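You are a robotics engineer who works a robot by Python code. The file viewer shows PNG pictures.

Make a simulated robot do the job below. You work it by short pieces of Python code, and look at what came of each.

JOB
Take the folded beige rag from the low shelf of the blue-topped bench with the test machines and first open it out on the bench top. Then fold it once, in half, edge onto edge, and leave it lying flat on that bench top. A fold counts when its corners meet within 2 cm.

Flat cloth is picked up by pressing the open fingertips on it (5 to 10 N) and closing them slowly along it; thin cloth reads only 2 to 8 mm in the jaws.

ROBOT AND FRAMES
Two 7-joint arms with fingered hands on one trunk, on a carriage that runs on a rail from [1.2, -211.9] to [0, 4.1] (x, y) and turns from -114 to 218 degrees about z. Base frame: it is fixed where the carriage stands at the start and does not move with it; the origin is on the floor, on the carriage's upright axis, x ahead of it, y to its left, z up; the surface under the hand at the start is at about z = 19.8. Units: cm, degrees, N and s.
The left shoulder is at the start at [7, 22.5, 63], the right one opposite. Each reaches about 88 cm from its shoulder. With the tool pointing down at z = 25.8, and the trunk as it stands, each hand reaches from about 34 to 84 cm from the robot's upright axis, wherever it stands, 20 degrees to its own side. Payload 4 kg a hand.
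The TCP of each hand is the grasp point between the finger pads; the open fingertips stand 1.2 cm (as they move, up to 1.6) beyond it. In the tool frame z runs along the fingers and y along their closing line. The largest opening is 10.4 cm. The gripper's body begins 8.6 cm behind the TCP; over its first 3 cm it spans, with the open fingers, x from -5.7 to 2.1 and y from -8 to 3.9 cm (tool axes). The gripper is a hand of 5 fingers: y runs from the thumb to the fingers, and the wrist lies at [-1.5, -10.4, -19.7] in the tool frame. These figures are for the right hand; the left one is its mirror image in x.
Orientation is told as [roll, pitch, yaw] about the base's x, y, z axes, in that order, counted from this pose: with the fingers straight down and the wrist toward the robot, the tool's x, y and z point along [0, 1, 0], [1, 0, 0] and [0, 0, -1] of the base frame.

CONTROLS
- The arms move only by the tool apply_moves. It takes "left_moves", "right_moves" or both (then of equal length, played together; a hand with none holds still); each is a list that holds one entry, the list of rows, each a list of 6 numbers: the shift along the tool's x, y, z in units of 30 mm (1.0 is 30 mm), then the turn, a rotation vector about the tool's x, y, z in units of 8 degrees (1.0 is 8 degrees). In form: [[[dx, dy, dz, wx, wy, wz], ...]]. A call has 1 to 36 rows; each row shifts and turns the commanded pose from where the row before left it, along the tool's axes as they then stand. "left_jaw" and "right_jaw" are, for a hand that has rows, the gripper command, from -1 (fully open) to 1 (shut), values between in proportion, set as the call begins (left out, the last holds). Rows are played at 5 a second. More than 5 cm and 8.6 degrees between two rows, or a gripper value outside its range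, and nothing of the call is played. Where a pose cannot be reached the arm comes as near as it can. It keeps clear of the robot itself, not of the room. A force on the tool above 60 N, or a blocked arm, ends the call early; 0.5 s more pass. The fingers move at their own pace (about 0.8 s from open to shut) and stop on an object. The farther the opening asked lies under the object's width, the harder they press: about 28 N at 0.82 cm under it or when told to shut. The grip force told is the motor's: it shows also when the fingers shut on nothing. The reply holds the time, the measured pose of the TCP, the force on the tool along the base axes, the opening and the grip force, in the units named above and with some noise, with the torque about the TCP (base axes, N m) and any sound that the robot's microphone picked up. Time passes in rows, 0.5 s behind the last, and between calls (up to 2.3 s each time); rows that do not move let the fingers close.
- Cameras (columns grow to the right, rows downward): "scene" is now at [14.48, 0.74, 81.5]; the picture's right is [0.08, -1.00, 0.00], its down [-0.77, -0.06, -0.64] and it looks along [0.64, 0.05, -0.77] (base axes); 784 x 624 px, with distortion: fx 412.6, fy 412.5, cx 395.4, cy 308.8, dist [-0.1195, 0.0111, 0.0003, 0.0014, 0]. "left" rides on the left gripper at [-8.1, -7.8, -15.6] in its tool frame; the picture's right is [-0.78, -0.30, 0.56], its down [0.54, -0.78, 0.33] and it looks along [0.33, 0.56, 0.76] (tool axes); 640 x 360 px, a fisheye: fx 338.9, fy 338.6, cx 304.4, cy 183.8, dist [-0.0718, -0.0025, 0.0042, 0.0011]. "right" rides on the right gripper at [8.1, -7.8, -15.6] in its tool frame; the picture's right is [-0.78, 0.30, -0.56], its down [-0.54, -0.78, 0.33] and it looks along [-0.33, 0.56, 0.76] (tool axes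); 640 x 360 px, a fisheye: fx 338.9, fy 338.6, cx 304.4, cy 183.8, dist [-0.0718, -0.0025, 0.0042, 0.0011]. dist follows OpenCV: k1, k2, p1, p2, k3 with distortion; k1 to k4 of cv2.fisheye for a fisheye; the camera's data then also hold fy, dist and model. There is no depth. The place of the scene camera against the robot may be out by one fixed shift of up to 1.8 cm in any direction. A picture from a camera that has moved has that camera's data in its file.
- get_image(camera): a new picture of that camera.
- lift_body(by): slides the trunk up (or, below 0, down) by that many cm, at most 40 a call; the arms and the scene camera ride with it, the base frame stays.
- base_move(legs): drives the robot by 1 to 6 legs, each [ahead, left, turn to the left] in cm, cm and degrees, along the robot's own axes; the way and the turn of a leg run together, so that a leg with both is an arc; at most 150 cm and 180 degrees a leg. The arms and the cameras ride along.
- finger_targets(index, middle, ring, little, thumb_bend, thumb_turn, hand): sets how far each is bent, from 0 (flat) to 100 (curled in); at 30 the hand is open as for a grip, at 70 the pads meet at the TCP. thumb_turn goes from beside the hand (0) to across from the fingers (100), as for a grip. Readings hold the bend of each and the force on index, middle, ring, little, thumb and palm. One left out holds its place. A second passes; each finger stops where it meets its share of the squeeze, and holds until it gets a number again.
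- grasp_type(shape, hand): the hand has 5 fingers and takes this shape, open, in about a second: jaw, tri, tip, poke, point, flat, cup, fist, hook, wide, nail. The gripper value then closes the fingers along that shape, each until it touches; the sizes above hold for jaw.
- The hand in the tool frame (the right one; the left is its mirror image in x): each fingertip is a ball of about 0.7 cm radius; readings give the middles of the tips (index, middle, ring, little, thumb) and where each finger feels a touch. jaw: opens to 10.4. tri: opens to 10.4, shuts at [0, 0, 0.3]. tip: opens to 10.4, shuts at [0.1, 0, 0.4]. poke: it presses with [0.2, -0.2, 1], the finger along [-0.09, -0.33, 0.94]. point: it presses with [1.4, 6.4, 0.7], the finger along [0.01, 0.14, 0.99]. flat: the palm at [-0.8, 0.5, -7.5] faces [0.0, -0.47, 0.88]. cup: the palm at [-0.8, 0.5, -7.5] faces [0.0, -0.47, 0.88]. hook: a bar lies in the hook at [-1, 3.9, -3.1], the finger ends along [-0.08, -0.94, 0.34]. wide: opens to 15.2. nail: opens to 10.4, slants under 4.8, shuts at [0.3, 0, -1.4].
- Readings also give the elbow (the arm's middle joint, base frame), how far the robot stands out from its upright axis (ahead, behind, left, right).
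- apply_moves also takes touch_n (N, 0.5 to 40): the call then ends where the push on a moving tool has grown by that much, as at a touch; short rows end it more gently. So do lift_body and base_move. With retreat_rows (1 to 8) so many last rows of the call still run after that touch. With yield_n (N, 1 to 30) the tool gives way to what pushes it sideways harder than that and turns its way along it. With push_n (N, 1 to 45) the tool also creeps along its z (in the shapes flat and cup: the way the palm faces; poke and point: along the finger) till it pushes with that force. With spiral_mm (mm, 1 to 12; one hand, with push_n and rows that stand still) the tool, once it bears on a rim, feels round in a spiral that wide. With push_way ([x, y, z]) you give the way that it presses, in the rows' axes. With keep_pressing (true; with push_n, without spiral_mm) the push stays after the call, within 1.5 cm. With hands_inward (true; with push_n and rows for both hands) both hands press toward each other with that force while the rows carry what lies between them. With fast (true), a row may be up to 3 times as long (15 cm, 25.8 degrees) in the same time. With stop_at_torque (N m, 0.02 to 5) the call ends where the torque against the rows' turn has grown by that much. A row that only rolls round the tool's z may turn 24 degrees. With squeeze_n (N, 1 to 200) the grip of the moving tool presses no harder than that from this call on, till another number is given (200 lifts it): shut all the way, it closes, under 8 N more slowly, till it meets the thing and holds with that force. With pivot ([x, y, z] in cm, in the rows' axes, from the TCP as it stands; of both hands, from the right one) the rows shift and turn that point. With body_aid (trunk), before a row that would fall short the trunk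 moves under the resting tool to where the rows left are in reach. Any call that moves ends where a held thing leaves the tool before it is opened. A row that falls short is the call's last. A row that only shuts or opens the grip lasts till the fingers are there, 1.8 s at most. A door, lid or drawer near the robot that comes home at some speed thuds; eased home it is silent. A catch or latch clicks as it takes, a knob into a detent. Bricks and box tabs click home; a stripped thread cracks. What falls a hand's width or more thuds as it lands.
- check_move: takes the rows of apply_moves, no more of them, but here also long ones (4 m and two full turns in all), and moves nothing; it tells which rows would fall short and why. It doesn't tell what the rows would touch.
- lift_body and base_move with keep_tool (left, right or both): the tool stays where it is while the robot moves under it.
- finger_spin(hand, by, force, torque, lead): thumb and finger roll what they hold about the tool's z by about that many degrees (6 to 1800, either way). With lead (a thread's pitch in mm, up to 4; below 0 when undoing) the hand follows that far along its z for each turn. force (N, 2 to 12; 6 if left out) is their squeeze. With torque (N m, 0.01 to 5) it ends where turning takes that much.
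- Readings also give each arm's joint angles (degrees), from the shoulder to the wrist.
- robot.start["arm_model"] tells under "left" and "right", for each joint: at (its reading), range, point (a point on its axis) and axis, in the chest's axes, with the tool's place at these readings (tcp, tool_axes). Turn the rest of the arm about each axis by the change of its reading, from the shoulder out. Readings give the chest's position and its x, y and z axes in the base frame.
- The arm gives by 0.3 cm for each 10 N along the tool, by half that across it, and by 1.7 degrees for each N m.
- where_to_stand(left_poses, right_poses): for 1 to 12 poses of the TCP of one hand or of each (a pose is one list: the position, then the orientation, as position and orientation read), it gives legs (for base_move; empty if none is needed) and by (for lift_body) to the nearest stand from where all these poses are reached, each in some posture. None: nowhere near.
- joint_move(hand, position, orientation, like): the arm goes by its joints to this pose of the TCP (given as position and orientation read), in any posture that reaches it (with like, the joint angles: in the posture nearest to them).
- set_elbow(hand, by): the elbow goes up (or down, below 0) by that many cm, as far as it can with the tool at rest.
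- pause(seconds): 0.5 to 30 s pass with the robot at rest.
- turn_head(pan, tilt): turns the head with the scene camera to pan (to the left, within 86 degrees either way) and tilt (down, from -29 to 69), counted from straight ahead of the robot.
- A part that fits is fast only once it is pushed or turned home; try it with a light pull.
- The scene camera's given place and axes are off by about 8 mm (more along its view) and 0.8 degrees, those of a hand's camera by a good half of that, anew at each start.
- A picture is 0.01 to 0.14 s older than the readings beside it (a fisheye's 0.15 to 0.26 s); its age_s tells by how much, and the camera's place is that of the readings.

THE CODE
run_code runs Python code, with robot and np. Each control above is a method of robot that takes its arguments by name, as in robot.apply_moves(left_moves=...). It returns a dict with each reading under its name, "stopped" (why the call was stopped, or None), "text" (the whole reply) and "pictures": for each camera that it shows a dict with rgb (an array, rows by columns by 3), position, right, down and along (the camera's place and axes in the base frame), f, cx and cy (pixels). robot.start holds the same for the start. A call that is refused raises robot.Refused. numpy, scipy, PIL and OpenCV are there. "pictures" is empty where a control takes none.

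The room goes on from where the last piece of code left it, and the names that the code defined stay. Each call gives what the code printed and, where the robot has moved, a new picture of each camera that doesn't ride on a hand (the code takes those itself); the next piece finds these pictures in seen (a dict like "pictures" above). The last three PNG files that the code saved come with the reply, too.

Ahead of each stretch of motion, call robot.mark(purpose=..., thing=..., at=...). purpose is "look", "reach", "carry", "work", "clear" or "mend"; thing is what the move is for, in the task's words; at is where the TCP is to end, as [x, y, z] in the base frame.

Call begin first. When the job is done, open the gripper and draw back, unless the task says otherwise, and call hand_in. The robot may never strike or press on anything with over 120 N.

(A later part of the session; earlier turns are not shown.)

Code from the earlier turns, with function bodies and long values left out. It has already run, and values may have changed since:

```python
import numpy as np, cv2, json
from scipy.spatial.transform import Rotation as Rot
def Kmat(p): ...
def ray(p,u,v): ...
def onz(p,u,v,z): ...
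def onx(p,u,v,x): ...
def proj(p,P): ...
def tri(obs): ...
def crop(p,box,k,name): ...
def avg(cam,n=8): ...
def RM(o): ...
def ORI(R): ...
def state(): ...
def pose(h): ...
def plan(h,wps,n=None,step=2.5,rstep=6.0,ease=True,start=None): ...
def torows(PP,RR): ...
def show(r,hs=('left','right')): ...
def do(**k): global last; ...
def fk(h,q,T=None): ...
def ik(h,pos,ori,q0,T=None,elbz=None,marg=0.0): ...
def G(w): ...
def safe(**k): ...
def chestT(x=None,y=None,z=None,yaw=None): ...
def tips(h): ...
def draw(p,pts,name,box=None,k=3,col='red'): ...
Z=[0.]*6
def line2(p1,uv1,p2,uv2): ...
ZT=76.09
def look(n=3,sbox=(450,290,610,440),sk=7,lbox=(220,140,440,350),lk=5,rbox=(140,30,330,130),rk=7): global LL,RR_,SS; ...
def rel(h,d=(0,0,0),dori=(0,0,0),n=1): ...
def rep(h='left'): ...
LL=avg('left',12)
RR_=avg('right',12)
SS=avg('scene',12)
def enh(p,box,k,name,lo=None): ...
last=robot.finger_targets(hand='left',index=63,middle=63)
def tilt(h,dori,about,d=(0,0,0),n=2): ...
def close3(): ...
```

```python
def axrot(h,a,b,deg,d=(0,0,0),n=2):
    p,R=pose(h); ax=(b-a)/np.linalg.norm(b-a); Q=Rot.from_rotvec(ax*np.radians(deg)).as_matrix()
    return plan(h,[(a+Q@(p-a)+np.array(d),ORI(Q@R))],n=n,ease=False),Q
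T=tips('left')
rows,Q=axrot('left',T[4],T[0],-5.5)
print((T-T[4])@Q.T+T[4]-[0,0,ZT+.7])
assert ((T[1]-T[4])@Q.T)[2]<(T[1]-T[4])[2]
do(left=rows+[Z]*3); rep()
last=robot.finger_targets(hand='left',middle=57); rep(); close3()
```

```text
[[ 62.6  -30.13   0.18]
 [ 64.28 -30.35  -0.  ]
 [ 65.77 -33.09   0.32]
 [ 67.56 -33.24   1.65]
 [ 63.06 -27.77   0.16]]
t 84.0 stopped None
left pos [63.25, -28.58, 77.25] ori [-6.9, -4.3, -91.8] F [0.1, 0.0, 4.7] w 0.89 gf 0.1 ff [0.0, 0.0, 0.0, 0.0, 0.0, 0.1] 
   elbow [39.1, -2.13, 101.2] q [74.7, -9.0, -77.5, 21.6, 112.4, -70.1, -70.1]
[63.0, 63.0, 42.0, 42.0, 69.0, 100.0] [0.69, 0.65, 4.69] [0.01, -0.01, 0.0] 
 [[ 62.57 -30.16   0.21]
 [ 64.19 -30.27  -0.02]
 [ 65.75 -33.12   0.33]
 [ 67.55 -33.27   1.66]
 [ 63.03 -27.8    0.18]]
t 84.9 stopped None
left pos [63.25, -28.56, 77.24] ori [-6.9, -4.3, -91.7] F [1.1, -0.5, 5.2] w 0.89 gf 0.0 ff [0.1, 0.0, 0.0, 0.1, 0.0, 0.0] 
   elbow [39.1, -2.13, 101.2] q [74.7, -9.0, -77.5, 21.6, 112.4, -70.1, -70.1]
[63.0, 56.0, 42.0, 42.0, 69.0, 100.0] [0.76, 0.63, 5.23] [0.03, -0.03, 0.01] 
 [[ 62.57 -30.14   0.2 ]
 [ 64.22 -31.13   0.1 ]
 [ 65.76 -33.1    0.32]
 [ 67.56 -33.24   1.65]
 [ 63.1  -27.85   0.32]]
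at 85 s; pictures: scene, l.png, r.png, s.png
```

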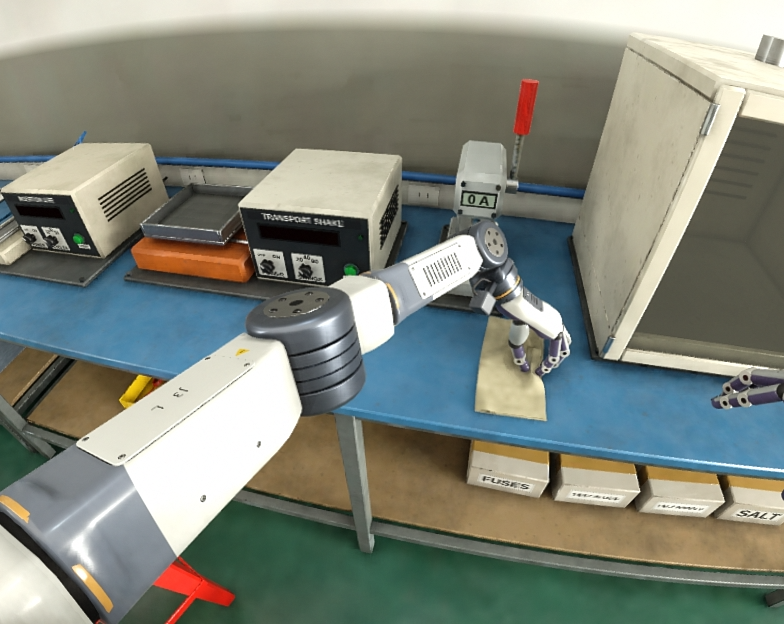

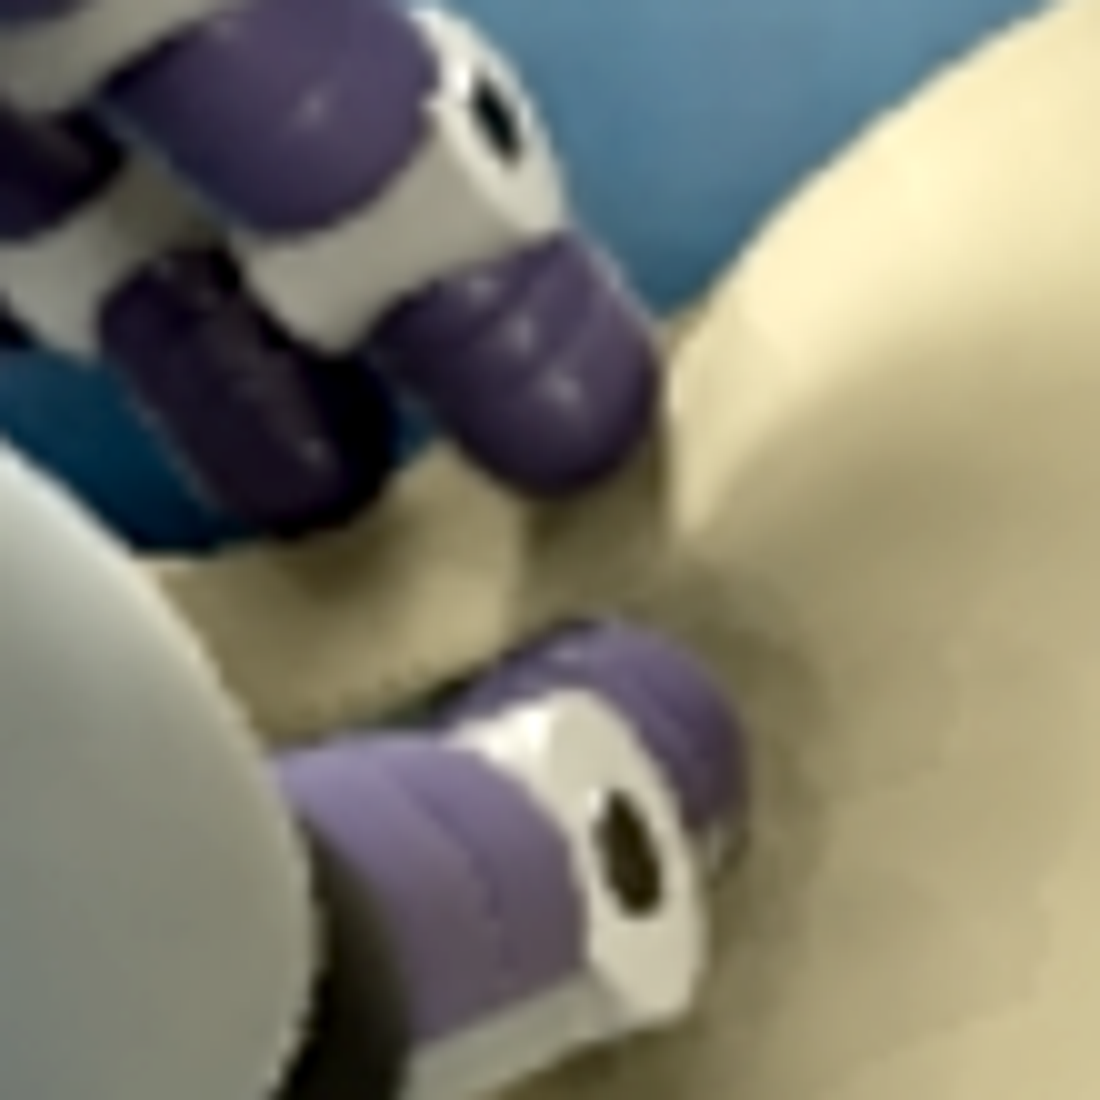

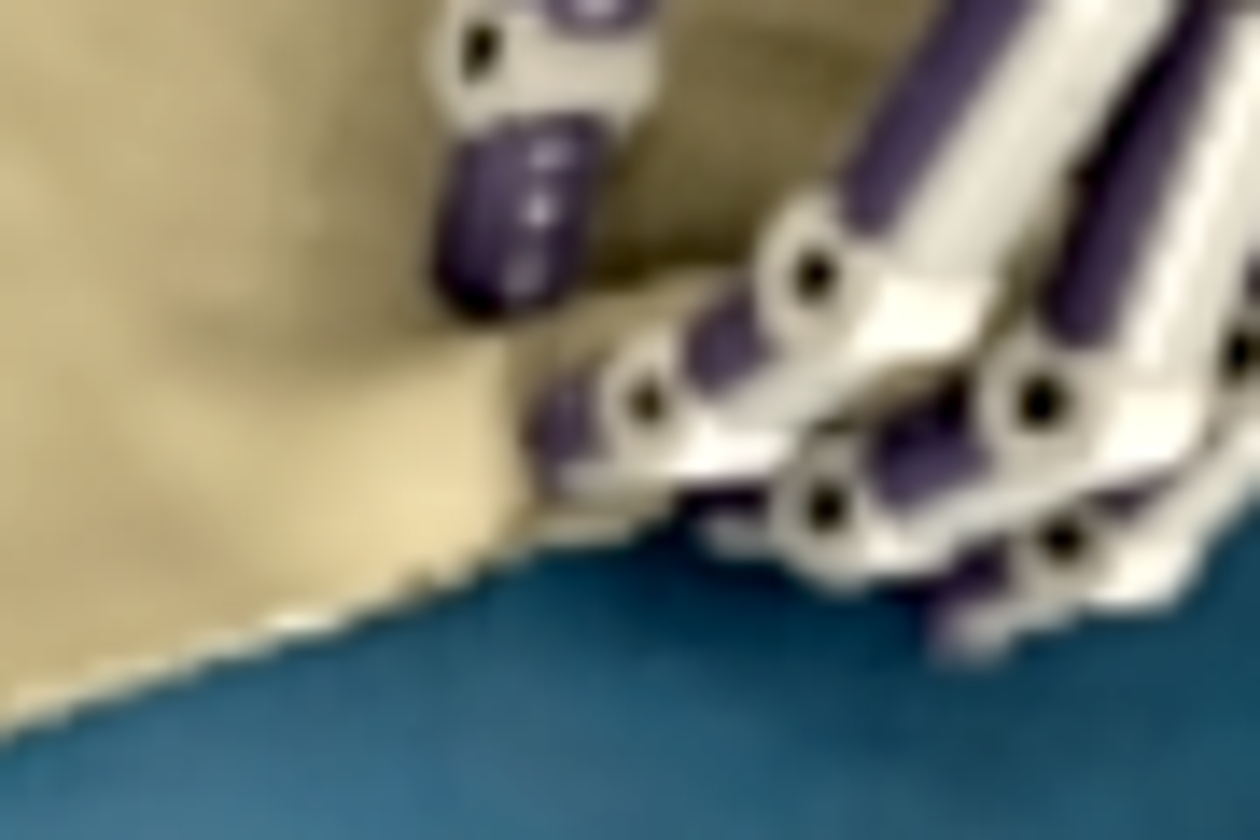

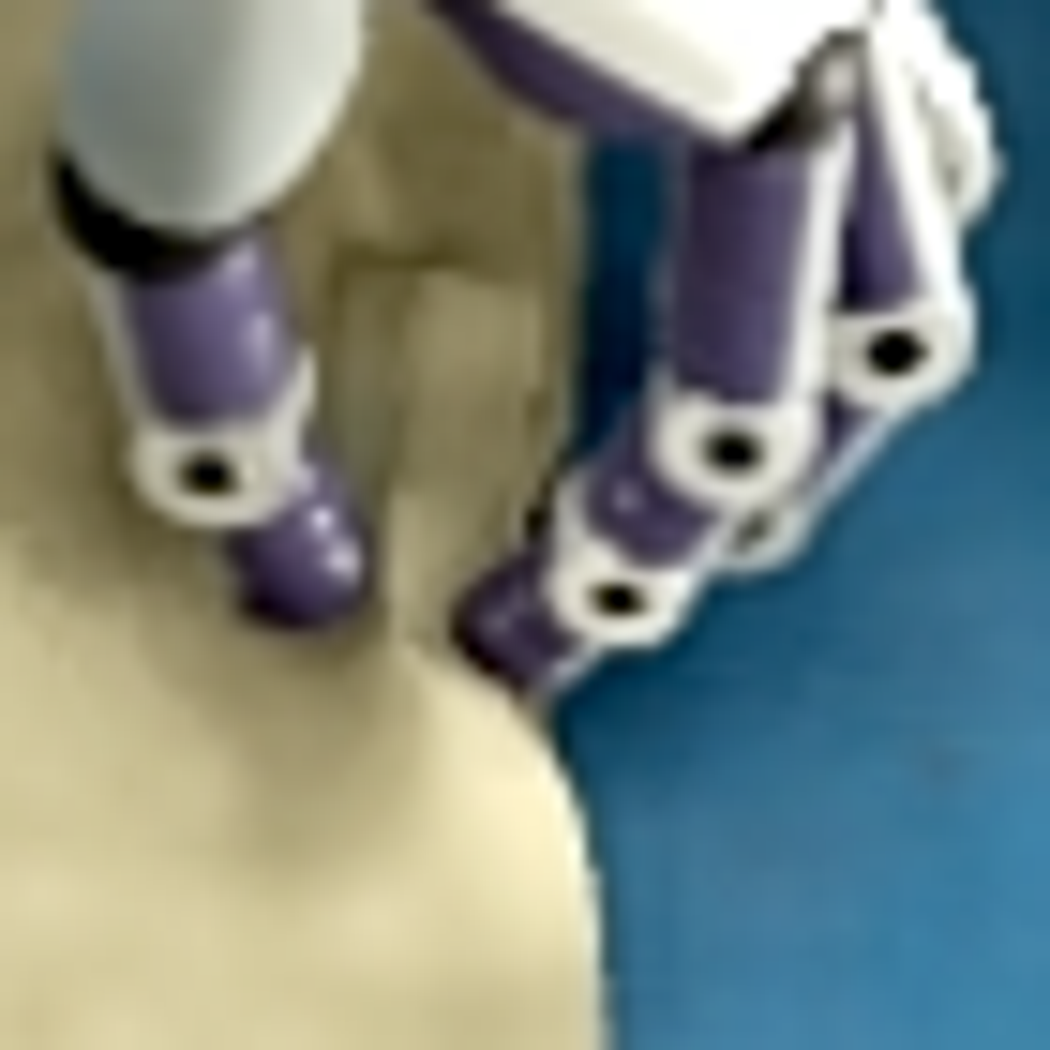

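```python
T=tips('left')
def cs(x,y): return (505+x/15-.5,330+y/15-.5)
def cl(x,y): return (260+x/10-.5,180+y/10-.5)
def cr(x,y): return (195+x/14-.5,65+y/14-.5)
print('scene index',onz(SS,*cs(515,625),T[0][2]),T[0],'thumb',onz(SS,*cs(300,565),T[4][2]),T[4])
print('scene bottom edge',[onz(SS,*cs(*q),ZT+.08) for q in [(585,200),(575,400),(565,470),(550,720)]])
print('scene top edge',[onz(SS,*cs(*q),ZT+.3) for q in [(535,300),(525,420),(515,500)]])
print('left idx',onz(LL,*cl(548,385),T[0][2]),'mid',onz(LL,*cl(285,430),T[1][2]),T[1])
print('left edge',[onz(LL,*cl(*q),ZT+.08) for q in [(150,555),(230,550),(400,470),(440,438),(660,325),(710,295)]])
print('right idx',onz(RR_,*cr(590,430),T[0][2]),'edge',[onz(RR_,*cr(*q),ZT+.08) for q in [(470,575),(530,548),(620,540),(675,510)]])
```

```text
scene index [ 62.19 -29.89  76.99] [ 62.57 -30.14  76.99] thumb [ 62.5  -27.51  77.11] [ 63.1  -27.85  77.11]
scene bottom edge [array([ 69.81, -31.23,  76.17]), array([ 66.51, -30.95,  76.17]), array([ 65.39, -30.78,  76.17]), array([ 61.62, -30.45,  76.17])]
scene top edge [array([ 67.81, -30.49,  76.39]), array([ 65.87, -30.3 ,  76.39]), array([ 64.61, -30.13,  76.39])]
left idx [ 62.07 -29.98  76.99] mid [ 63.77 -30.73  76.89] [ 64.22 -31.13  76.89]
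left edge [array([ 65.24, -30.92,  76.17]), array([ 64.68, -30.65,  76.17]), array([ 63.42, -30.53,  76.17]), array([ 63.1 , -30.59,  76.17]), array([ 61.52, -30.49,  76.17]), array([ 61.16, -30.49,  76.17])]
right idx [ 62.39 -30.52  76.99] edge [array([ 60.69, -31.33,  76.17]), array([ 61.6 , -31.21,  76.17]), array([ 62.74, -31.38,  76.17]), array([ 63.67, -31.2 ,  76.17])]
at 85 s; pictures: none, as the robot has not moved
```

```python
rows,Q=axrot('left',T[4],T[0],3.2); do(left=rows)
last=robot.finger_targets(hand='left',middle=59.5); T=tips('left'); print(T-[0,0,ZT+.7])
rows,Q=axrot('left',T[4],T[0],-3.6); do(left=rows)
do(left=tilt('left',(0,1.2,0),tips('left')[4],d=(0,0,-0.03))+[Z]*3); rep(); close3()
```

```text
[[ 62.47 -30.14   0.24]
 [ 64.13 -30.72   0.21]
 [ 65.65 -33.09   0.56]
 [ 67.37 -33.22   1.98]
 [ 62.83 -27.82   0.22]]
t 88.8 stopped None
left pos [63.17, -28.59, 77.16] ori [-7.6, -3.2, -92.3] F [0.7, -0.9, 5.4] w 0.84 gf 0.0 ff [0.0, 0.0, 0.0, 0.0, 0.1, 0.1] 
   elbow [38.86, -4.32, 101.57] q [75.4, -11.9, -77.0, 16.0, 112.0, -72.2, -72.2]
[63.0, 60.0, 42.0, 42.0, 69.0, 100.0] [0.91, -0.74, 6.19] [-0.09, -0.02, -0.02] 
 [[ 62.47 -30.16   0.1 ]
 [ 64.17 -30.72   0.04]
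 [ 65.63 -33.15   0.13]
 [ 67.44 -33.34   1.43]
 [ 62.95 -27.88   0.14]]
at 89 s; pictures: scene, l.png, r.png, s.png
```

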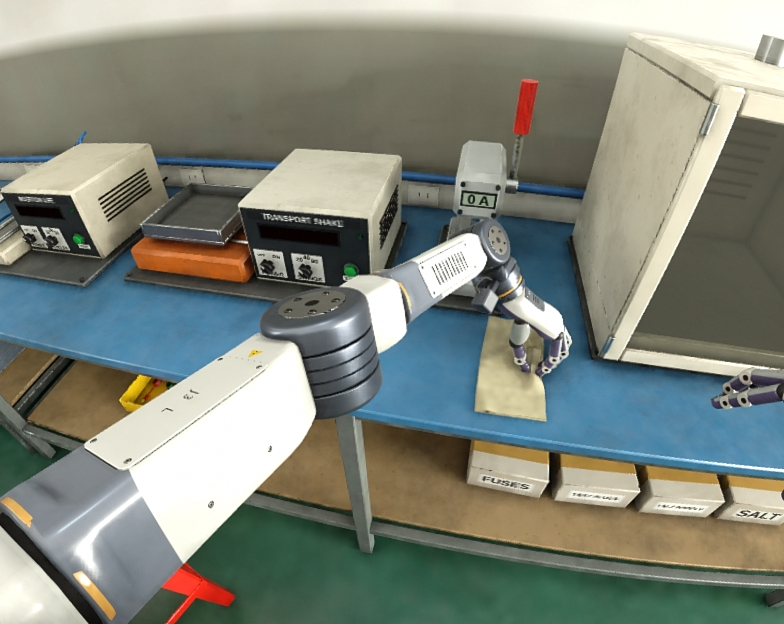

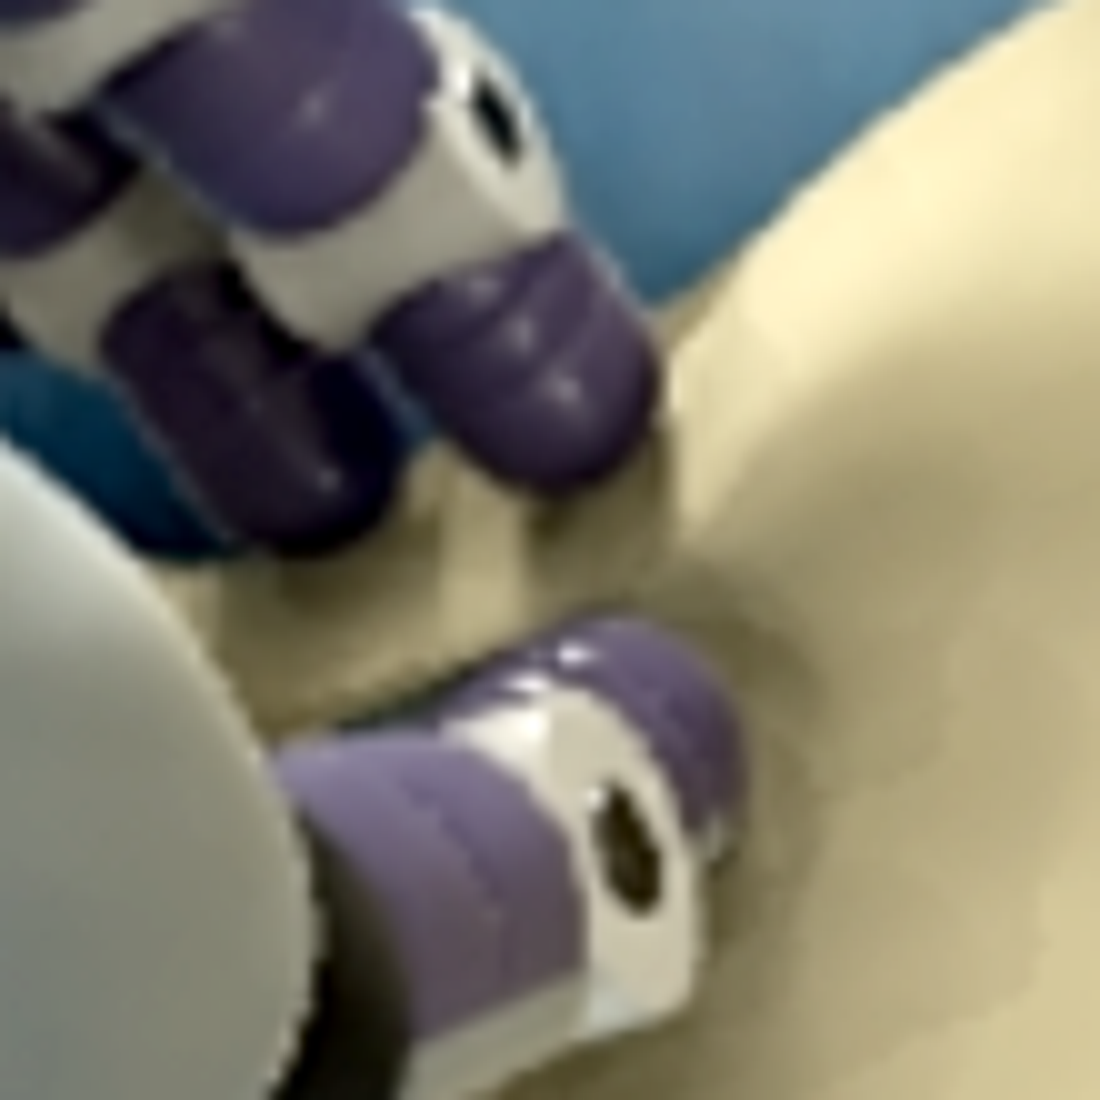

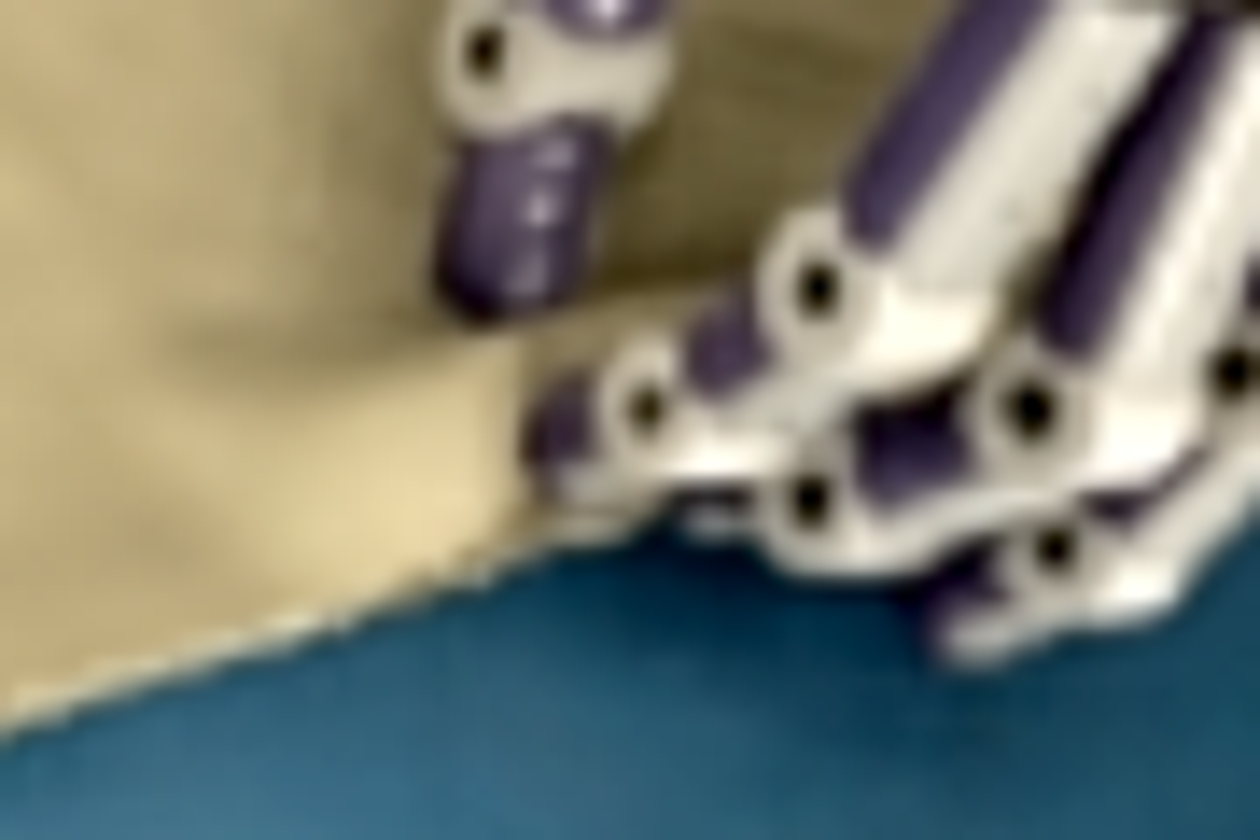

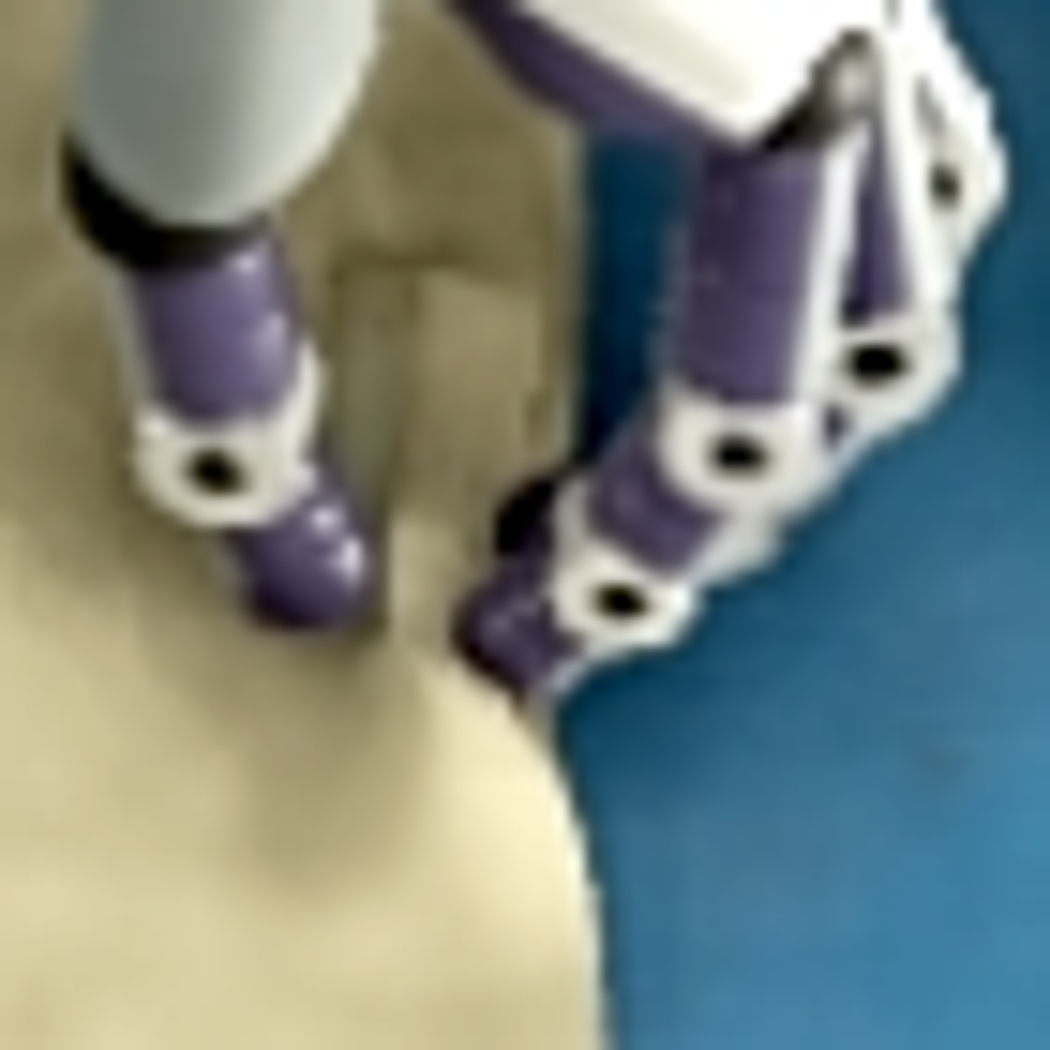

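```python
last=robot.finger_targets(hand='left',index=74); rep(); print(last['left_fingertips']); close3()
```

```text
t 90.0 stopped None
left pos [63.06, -28.62, 77.29] ori [-7.7, -3.1, -92.3] F [0.0, -0.3, 6.0] w 0.0 gf 0.1 ff [0.0, 0.0, 0.0, 0.0, 0.0, 0.1] 
   elbow [38.86, -4.32, 101.57] q [75.5, -12.0, -77.0, 15.9, 112.0, -72.3, -72.1]
[71.0, 60.0, 42.0, 42.0, 68.0, 100.0] [0.57, -1.0, 5.72] [0.03, -0.02, 0.02] 
 [[ 62.38 -29.06   0.37]
 [ 64.05 -30.75   0.16]
 [ 65.52 -33.18   0.24]
 [ 67.33 -33.38   1.54]
 [ 62.92 -27.71   0.28]]
[[-0.64, 0.46, 0.24], [1.13, 2.07, 0.3], [2.68, 4.44, 0.14], [4.31, 4.63, -1.38], [-0.15, -0.91, 0.19]]
at 90 s; pictures: scene, l.png, r.png, s.png
```

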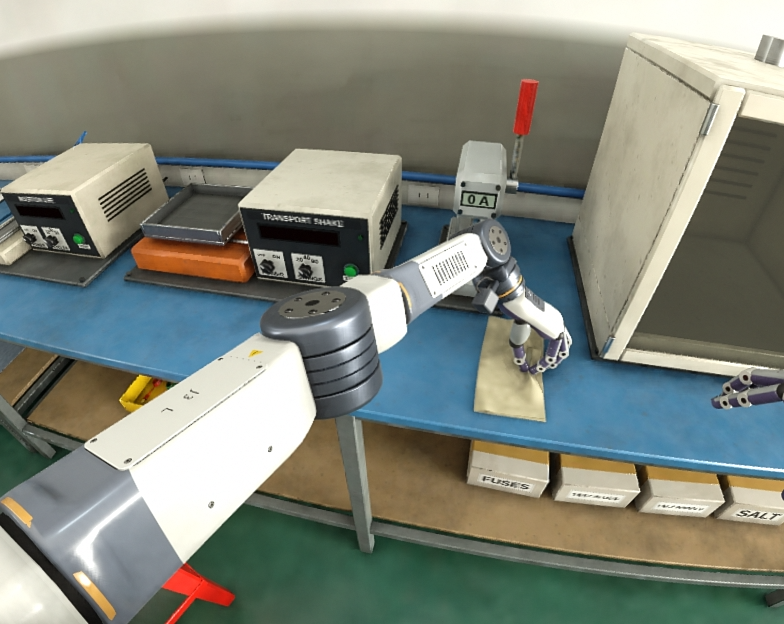

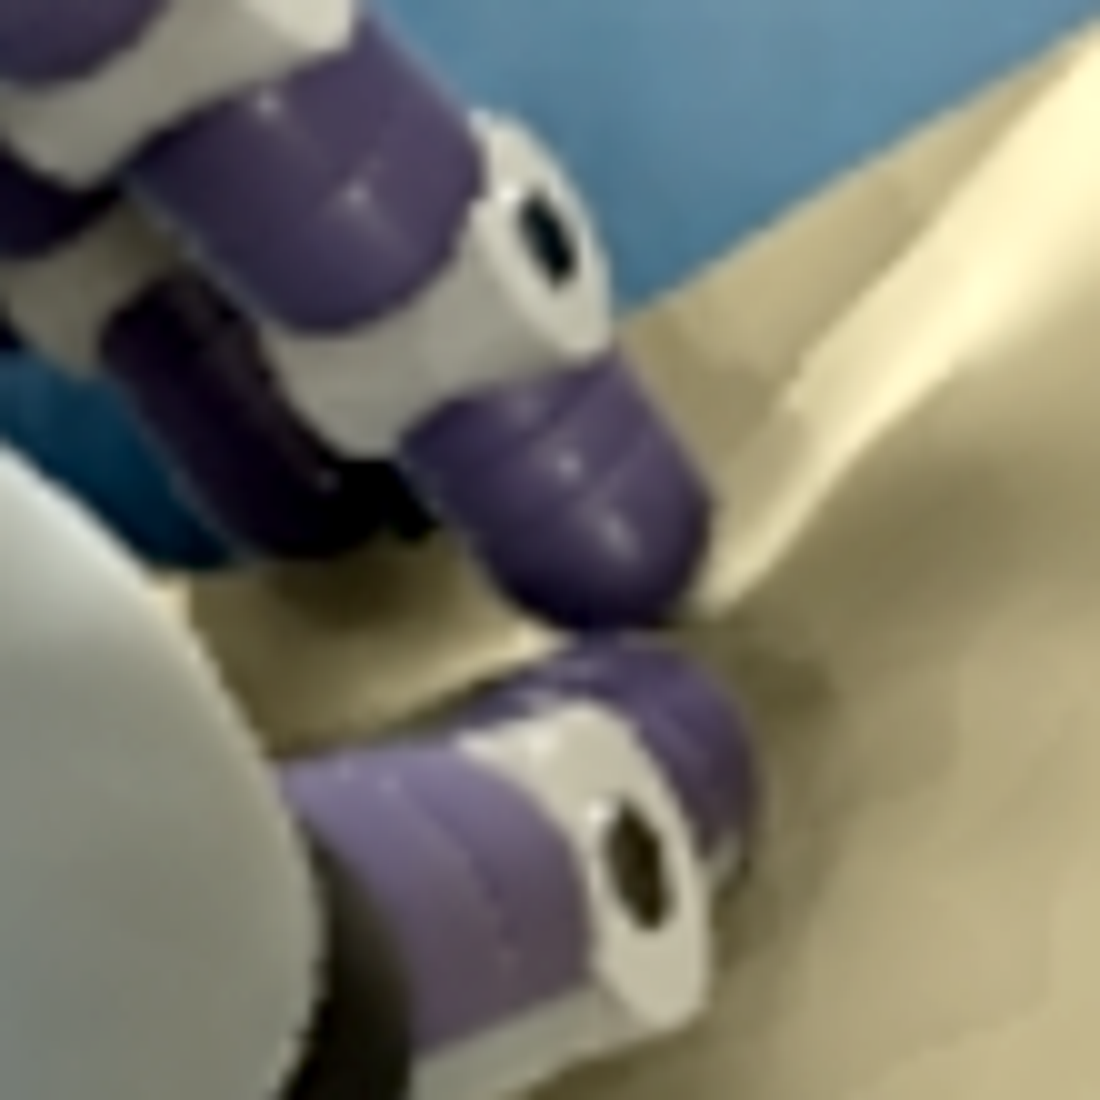

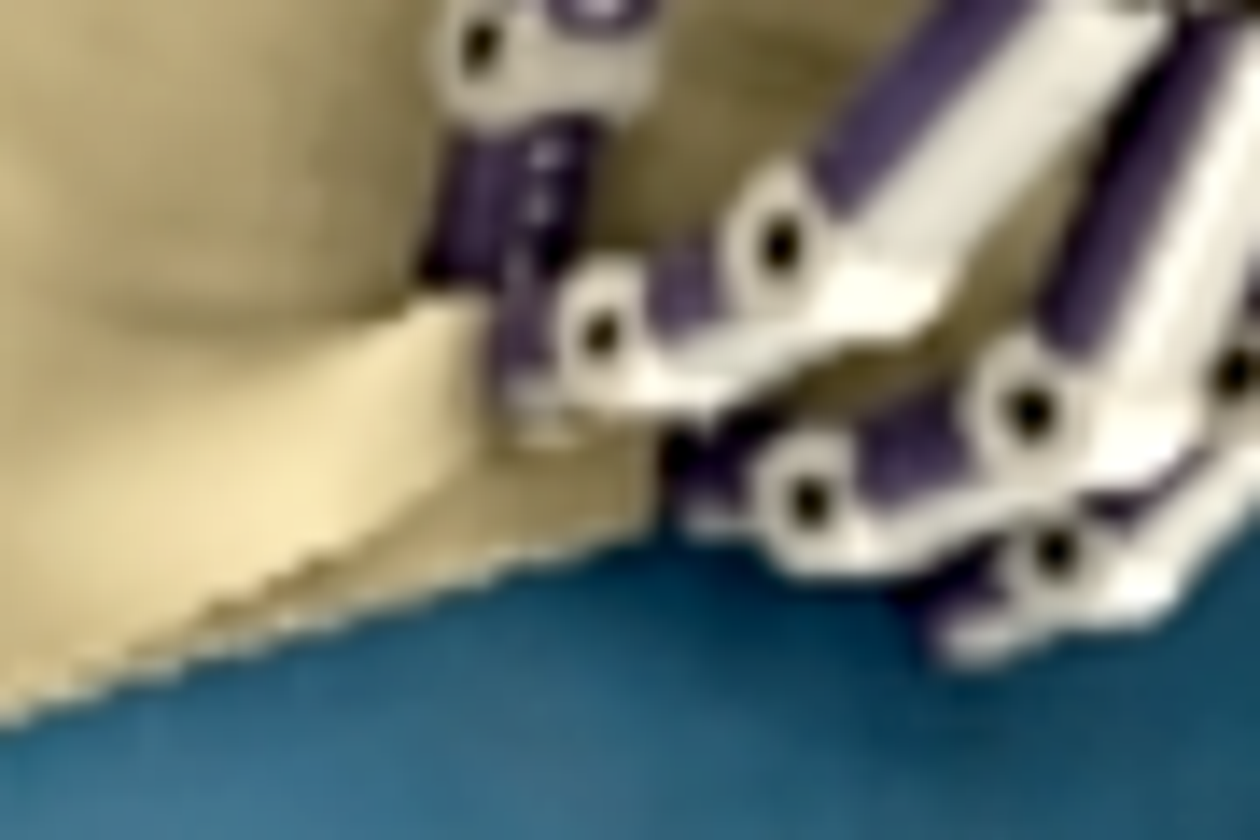

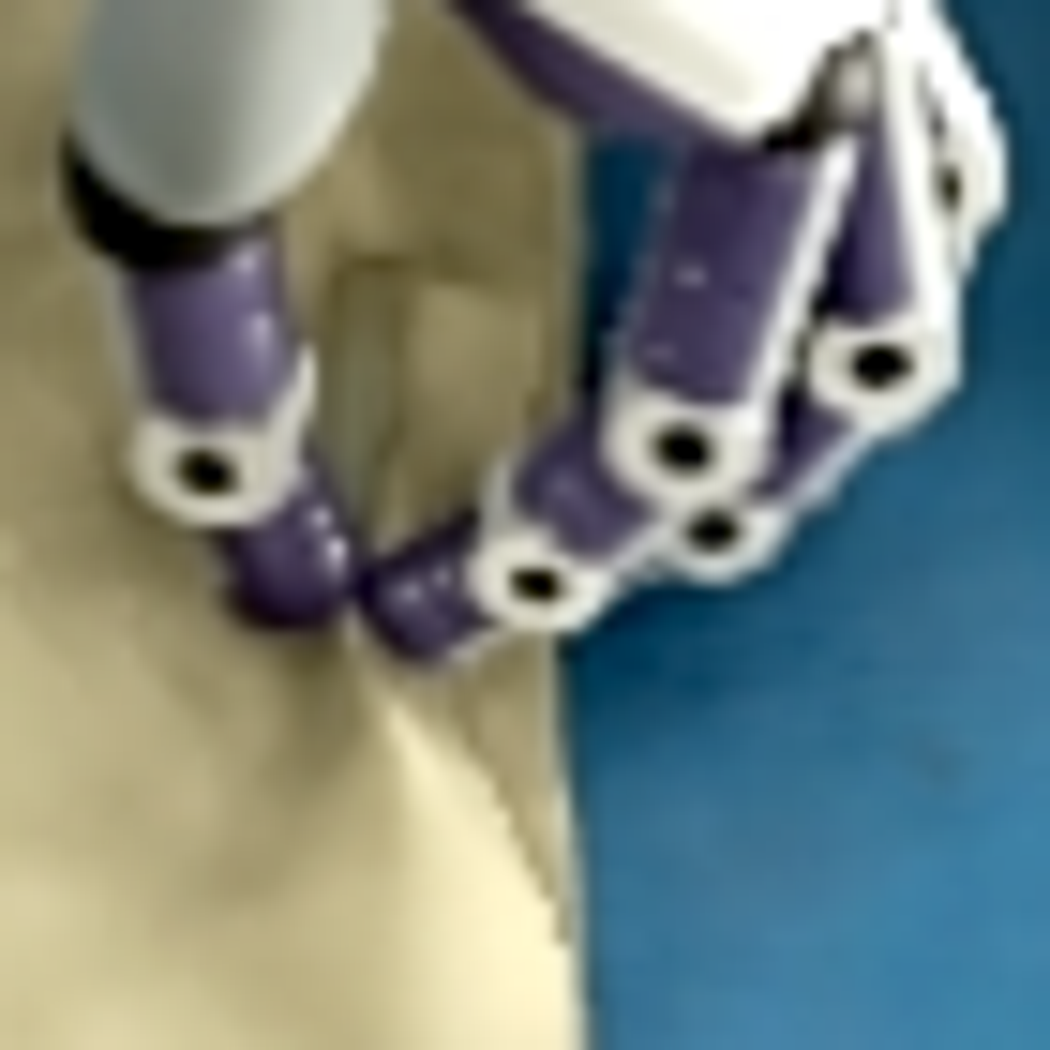

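```python
T=tips('left')
rows,Q=axrot('left',T[1],T[0],9,d=(0,0,0.08),n=3)
if ((T[4]-T[1])@Q.T)[2]<(T[4]-T[1])[2]: rows,Q=axrot('left',T[1],T[0],-9,d=(0,0,0.08),n=3)
do(left=rows); rep()
last=robot.finger_targets(hand='left',thumb_bend=53); rep(); print(last['left_fingertips']); close3()
```

```text
t 91.0 stopped None
left pos [63.03, -28.66, 77.34] ori [-1.6, 3.4, -92.8] F [-1.2, -1.2, 3.5] w 0.0 gf 0.0 ff [0.0, 0.1, 0.1, 0.0, 0.0, 0.1] 
   elbow [39.54, -1.1, 101.86] q [76.1, -6.7, -82.3, 31.9, 105.4, -66.4, -62.0]
[73.0, 60.0, 42.0, 42.0, 68.0, 100.0] None [-0.08, -0.08, -0.02] 
 [[ 62.63 -28.68   0.7 ]
 [ 64.05 -30.76   0.1 ]
 [ 65.49 -33.2    0.07]
 [ 67.14 -33.56   1.53]
 [ 62.91 -27.57   0.33]]
t 92.0 stopped None
left pos [63.04, -28.65, 77.34] ori [-1.6, 3.4, -92.8] F [-0.1, 0.0, 3.3] w 1.33 gf 0.0 ff [0.0, 0.1, 0.0, 0.0, 0.0, 0.0] 
   elbow [39.54, -1.1, 101.86] q [76.1, -6.7, -82.3, 32.0, 105.3, -66.4, -62.0]
[74.0, 60.0, 42.0, 42.0, 54.0, 100.0] [-0.5, -0.33, 3.49] [-0.07, -0.02, -0.04] 
 [[ 62.57 -28.51   0.71]
 [ 64.06 -30.75   0.1 ]
 [ 65.5  -33.19   0.07]
 [ 67.15 -33.55   1.53]
 [ 63.16 -25.67   0.44]]
[[-0.48, -0.13, -0.14], [1.13, 2.07, 0.3], [2.68, 4.44, 0.14], [4.31, 4.63, -1.38], [-0.02, -2.97, 0.29]]
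at 92 s; pictures: scene, l.png, r.png, s.png
```

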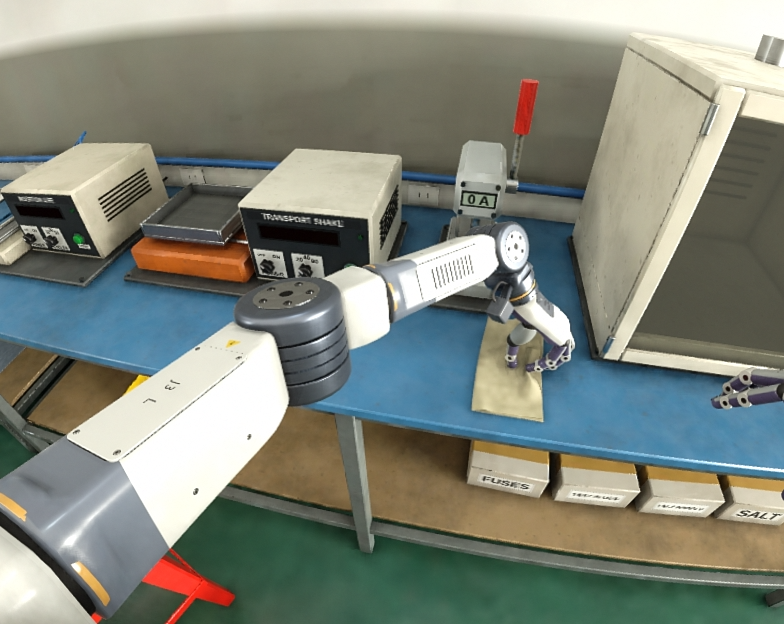

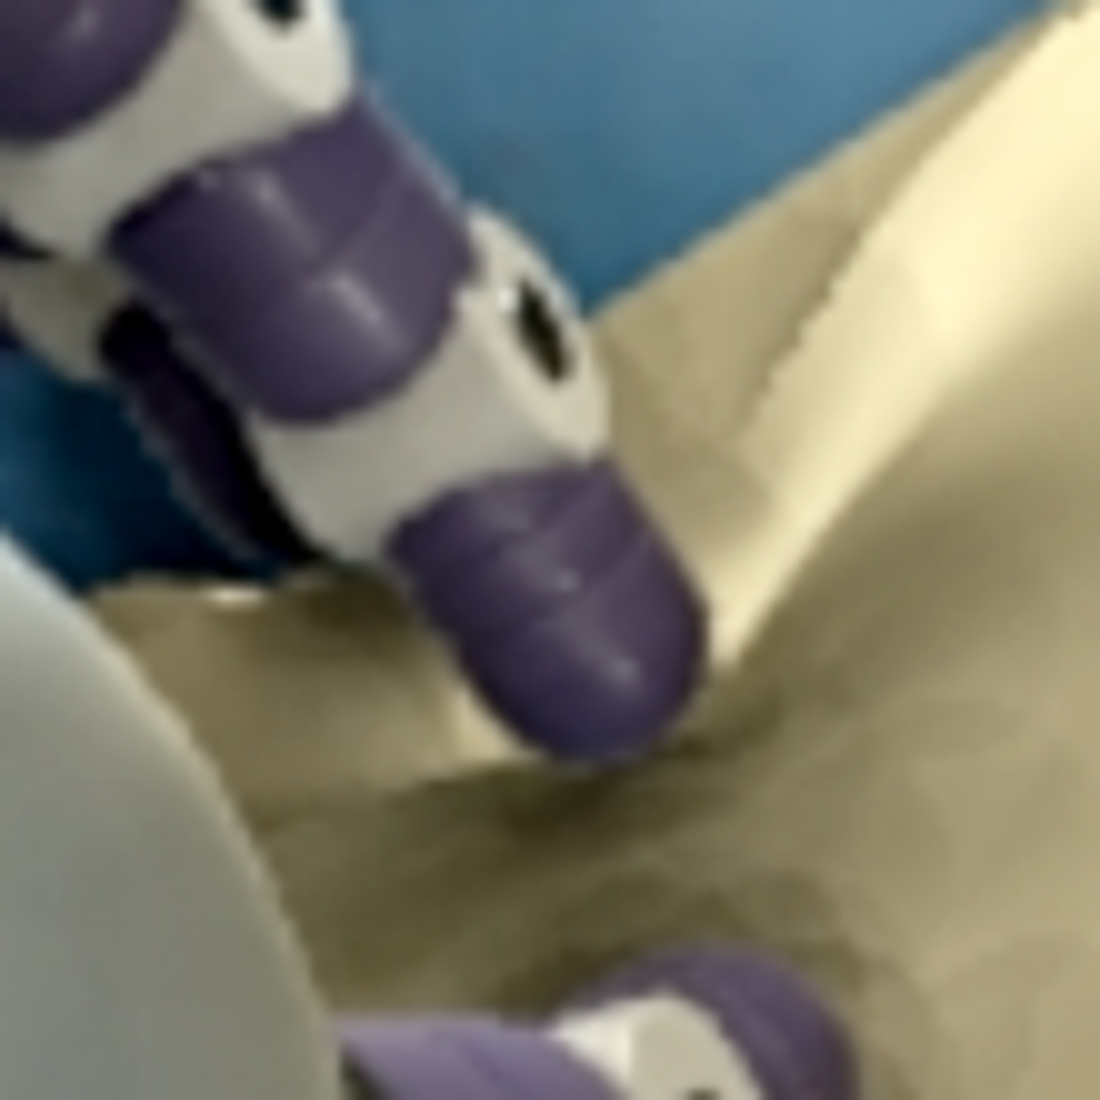

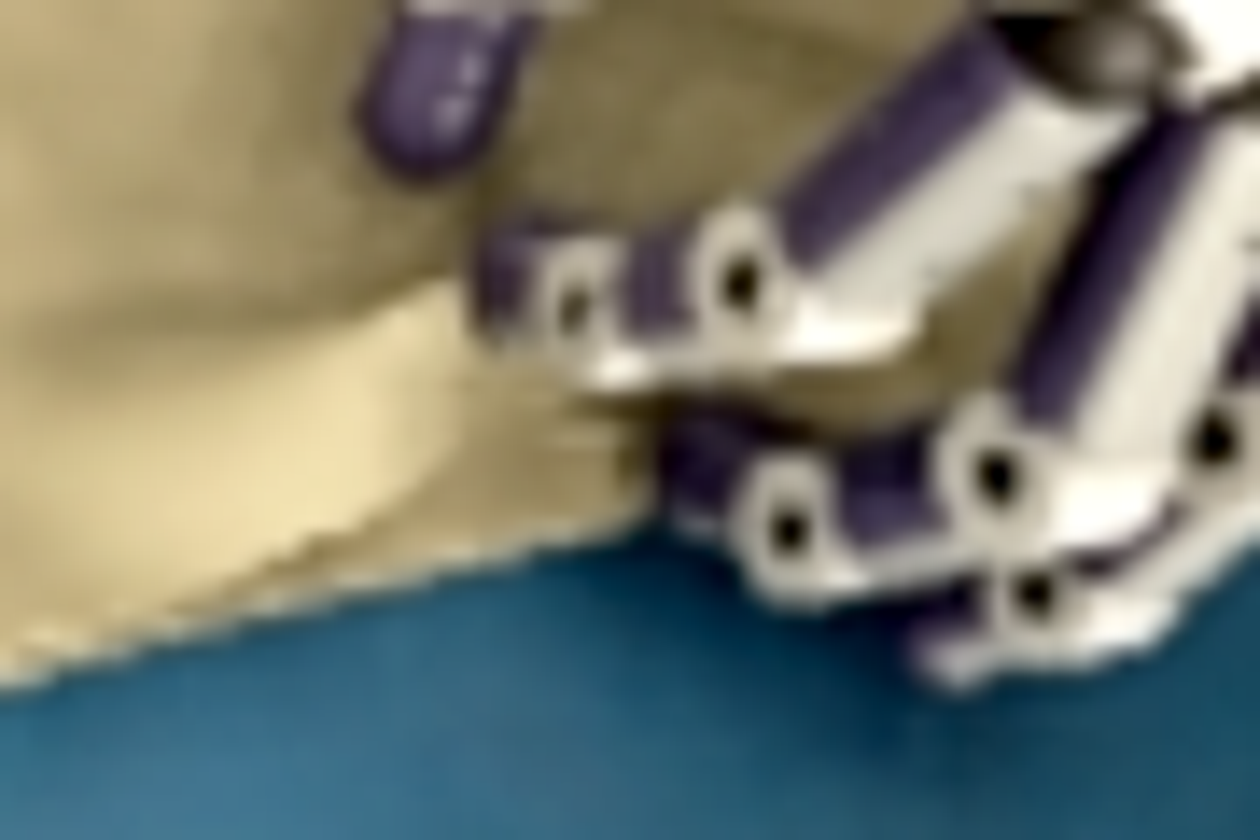

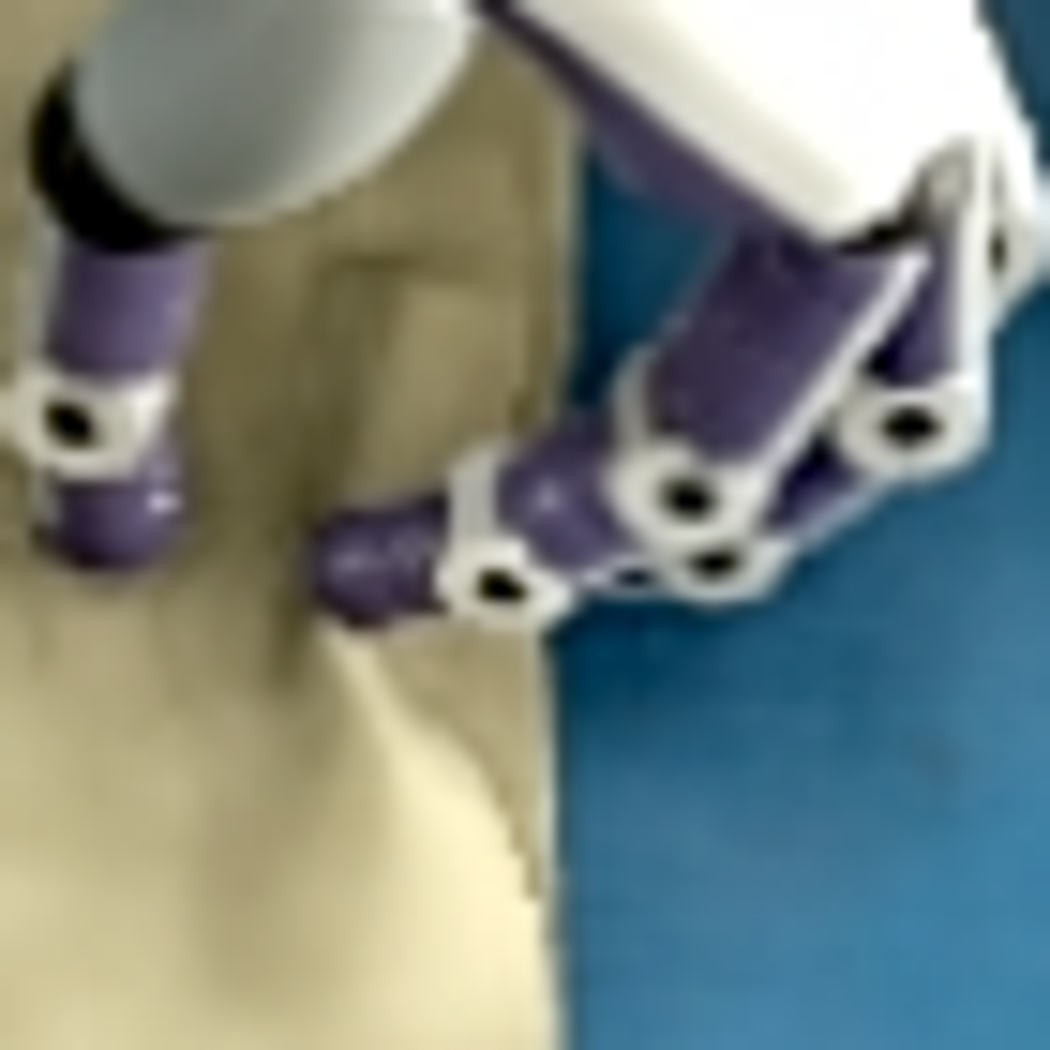

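```python
do(left=tilt('left',(1.6,-6.2,0.6),tips('left')[4],d=(0,0,-0.2),n=3)+[Z]*5,push_n=4); rep()
last=robot.finger_targets(hand='left',index=64,middle=62); rep(); print(last['left_fingertips']); close3()
```

```text
t 93.8 stopped None
left pos [63.3, -28.55, 77.39] ori [0.1, -2.5, -91.9] F [-0.3, -0.2, 4.2] w 1.37 gf 0.0 ff [0.1, 0.0, 0.0, 0.1, 0.0, 0.0] 
   elbow [39.74, 2.16, 100.38] q [73.8, -1.3, -79.8, 40.0, 105.8, -61.6, -61.8]
[74.0, 59.0, 42.0, 42.0, 53.0, 100.0] [-0.38, 0.1, 5.11] [0.1, -0.02, 0.0] 
 [[ 62.82 -28.4    0.73]
 [ 64.29 -30.72   0.37]
 [ 65.83 -33.08   0.66]
 [ 67.45 -33.26   2.19]
 [ 63.38 -25.6    0.18]]
t 94.7 stopped None
left pos [63.29, -28.55, 77.39] ori [0.2, -2.6, -91.9] F [0.0, 0.7, 4.3] w 2.77 gf 0.0 ff [0.0, 0.0, 0.0, 0.0, 0.0, 0.0] 
   elbow [39.74, 2.16, 100.38] q [73.8, -1.3, -79.8, 40.0, 105.8, -61.6, -61.9]
[67.0, 62.0, 42.0, 42.0, 53.0, 100.0] [-0.6, 0.26, 3.46] [0.14, -0.01, 0.03] 
 [[ 62.66 -29.78   0.3 ]
 [ 64.42 -30.28   0.36]
 [ 65.82 -33.08   0.67]
 [ 67.44 -33.25   2.2 ]
 [ 63.37 -25.6    0.18]]
[[-0.59, 1.24, 0.35], [1.19, 1.68, 0.32], [2.68, 4.44, 0.14], [4.31, 4.63, -1.38], [-0.02, -2.97, 0.29]]
at 95 s; pictures: scene, l.png, r.png, s.png
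```

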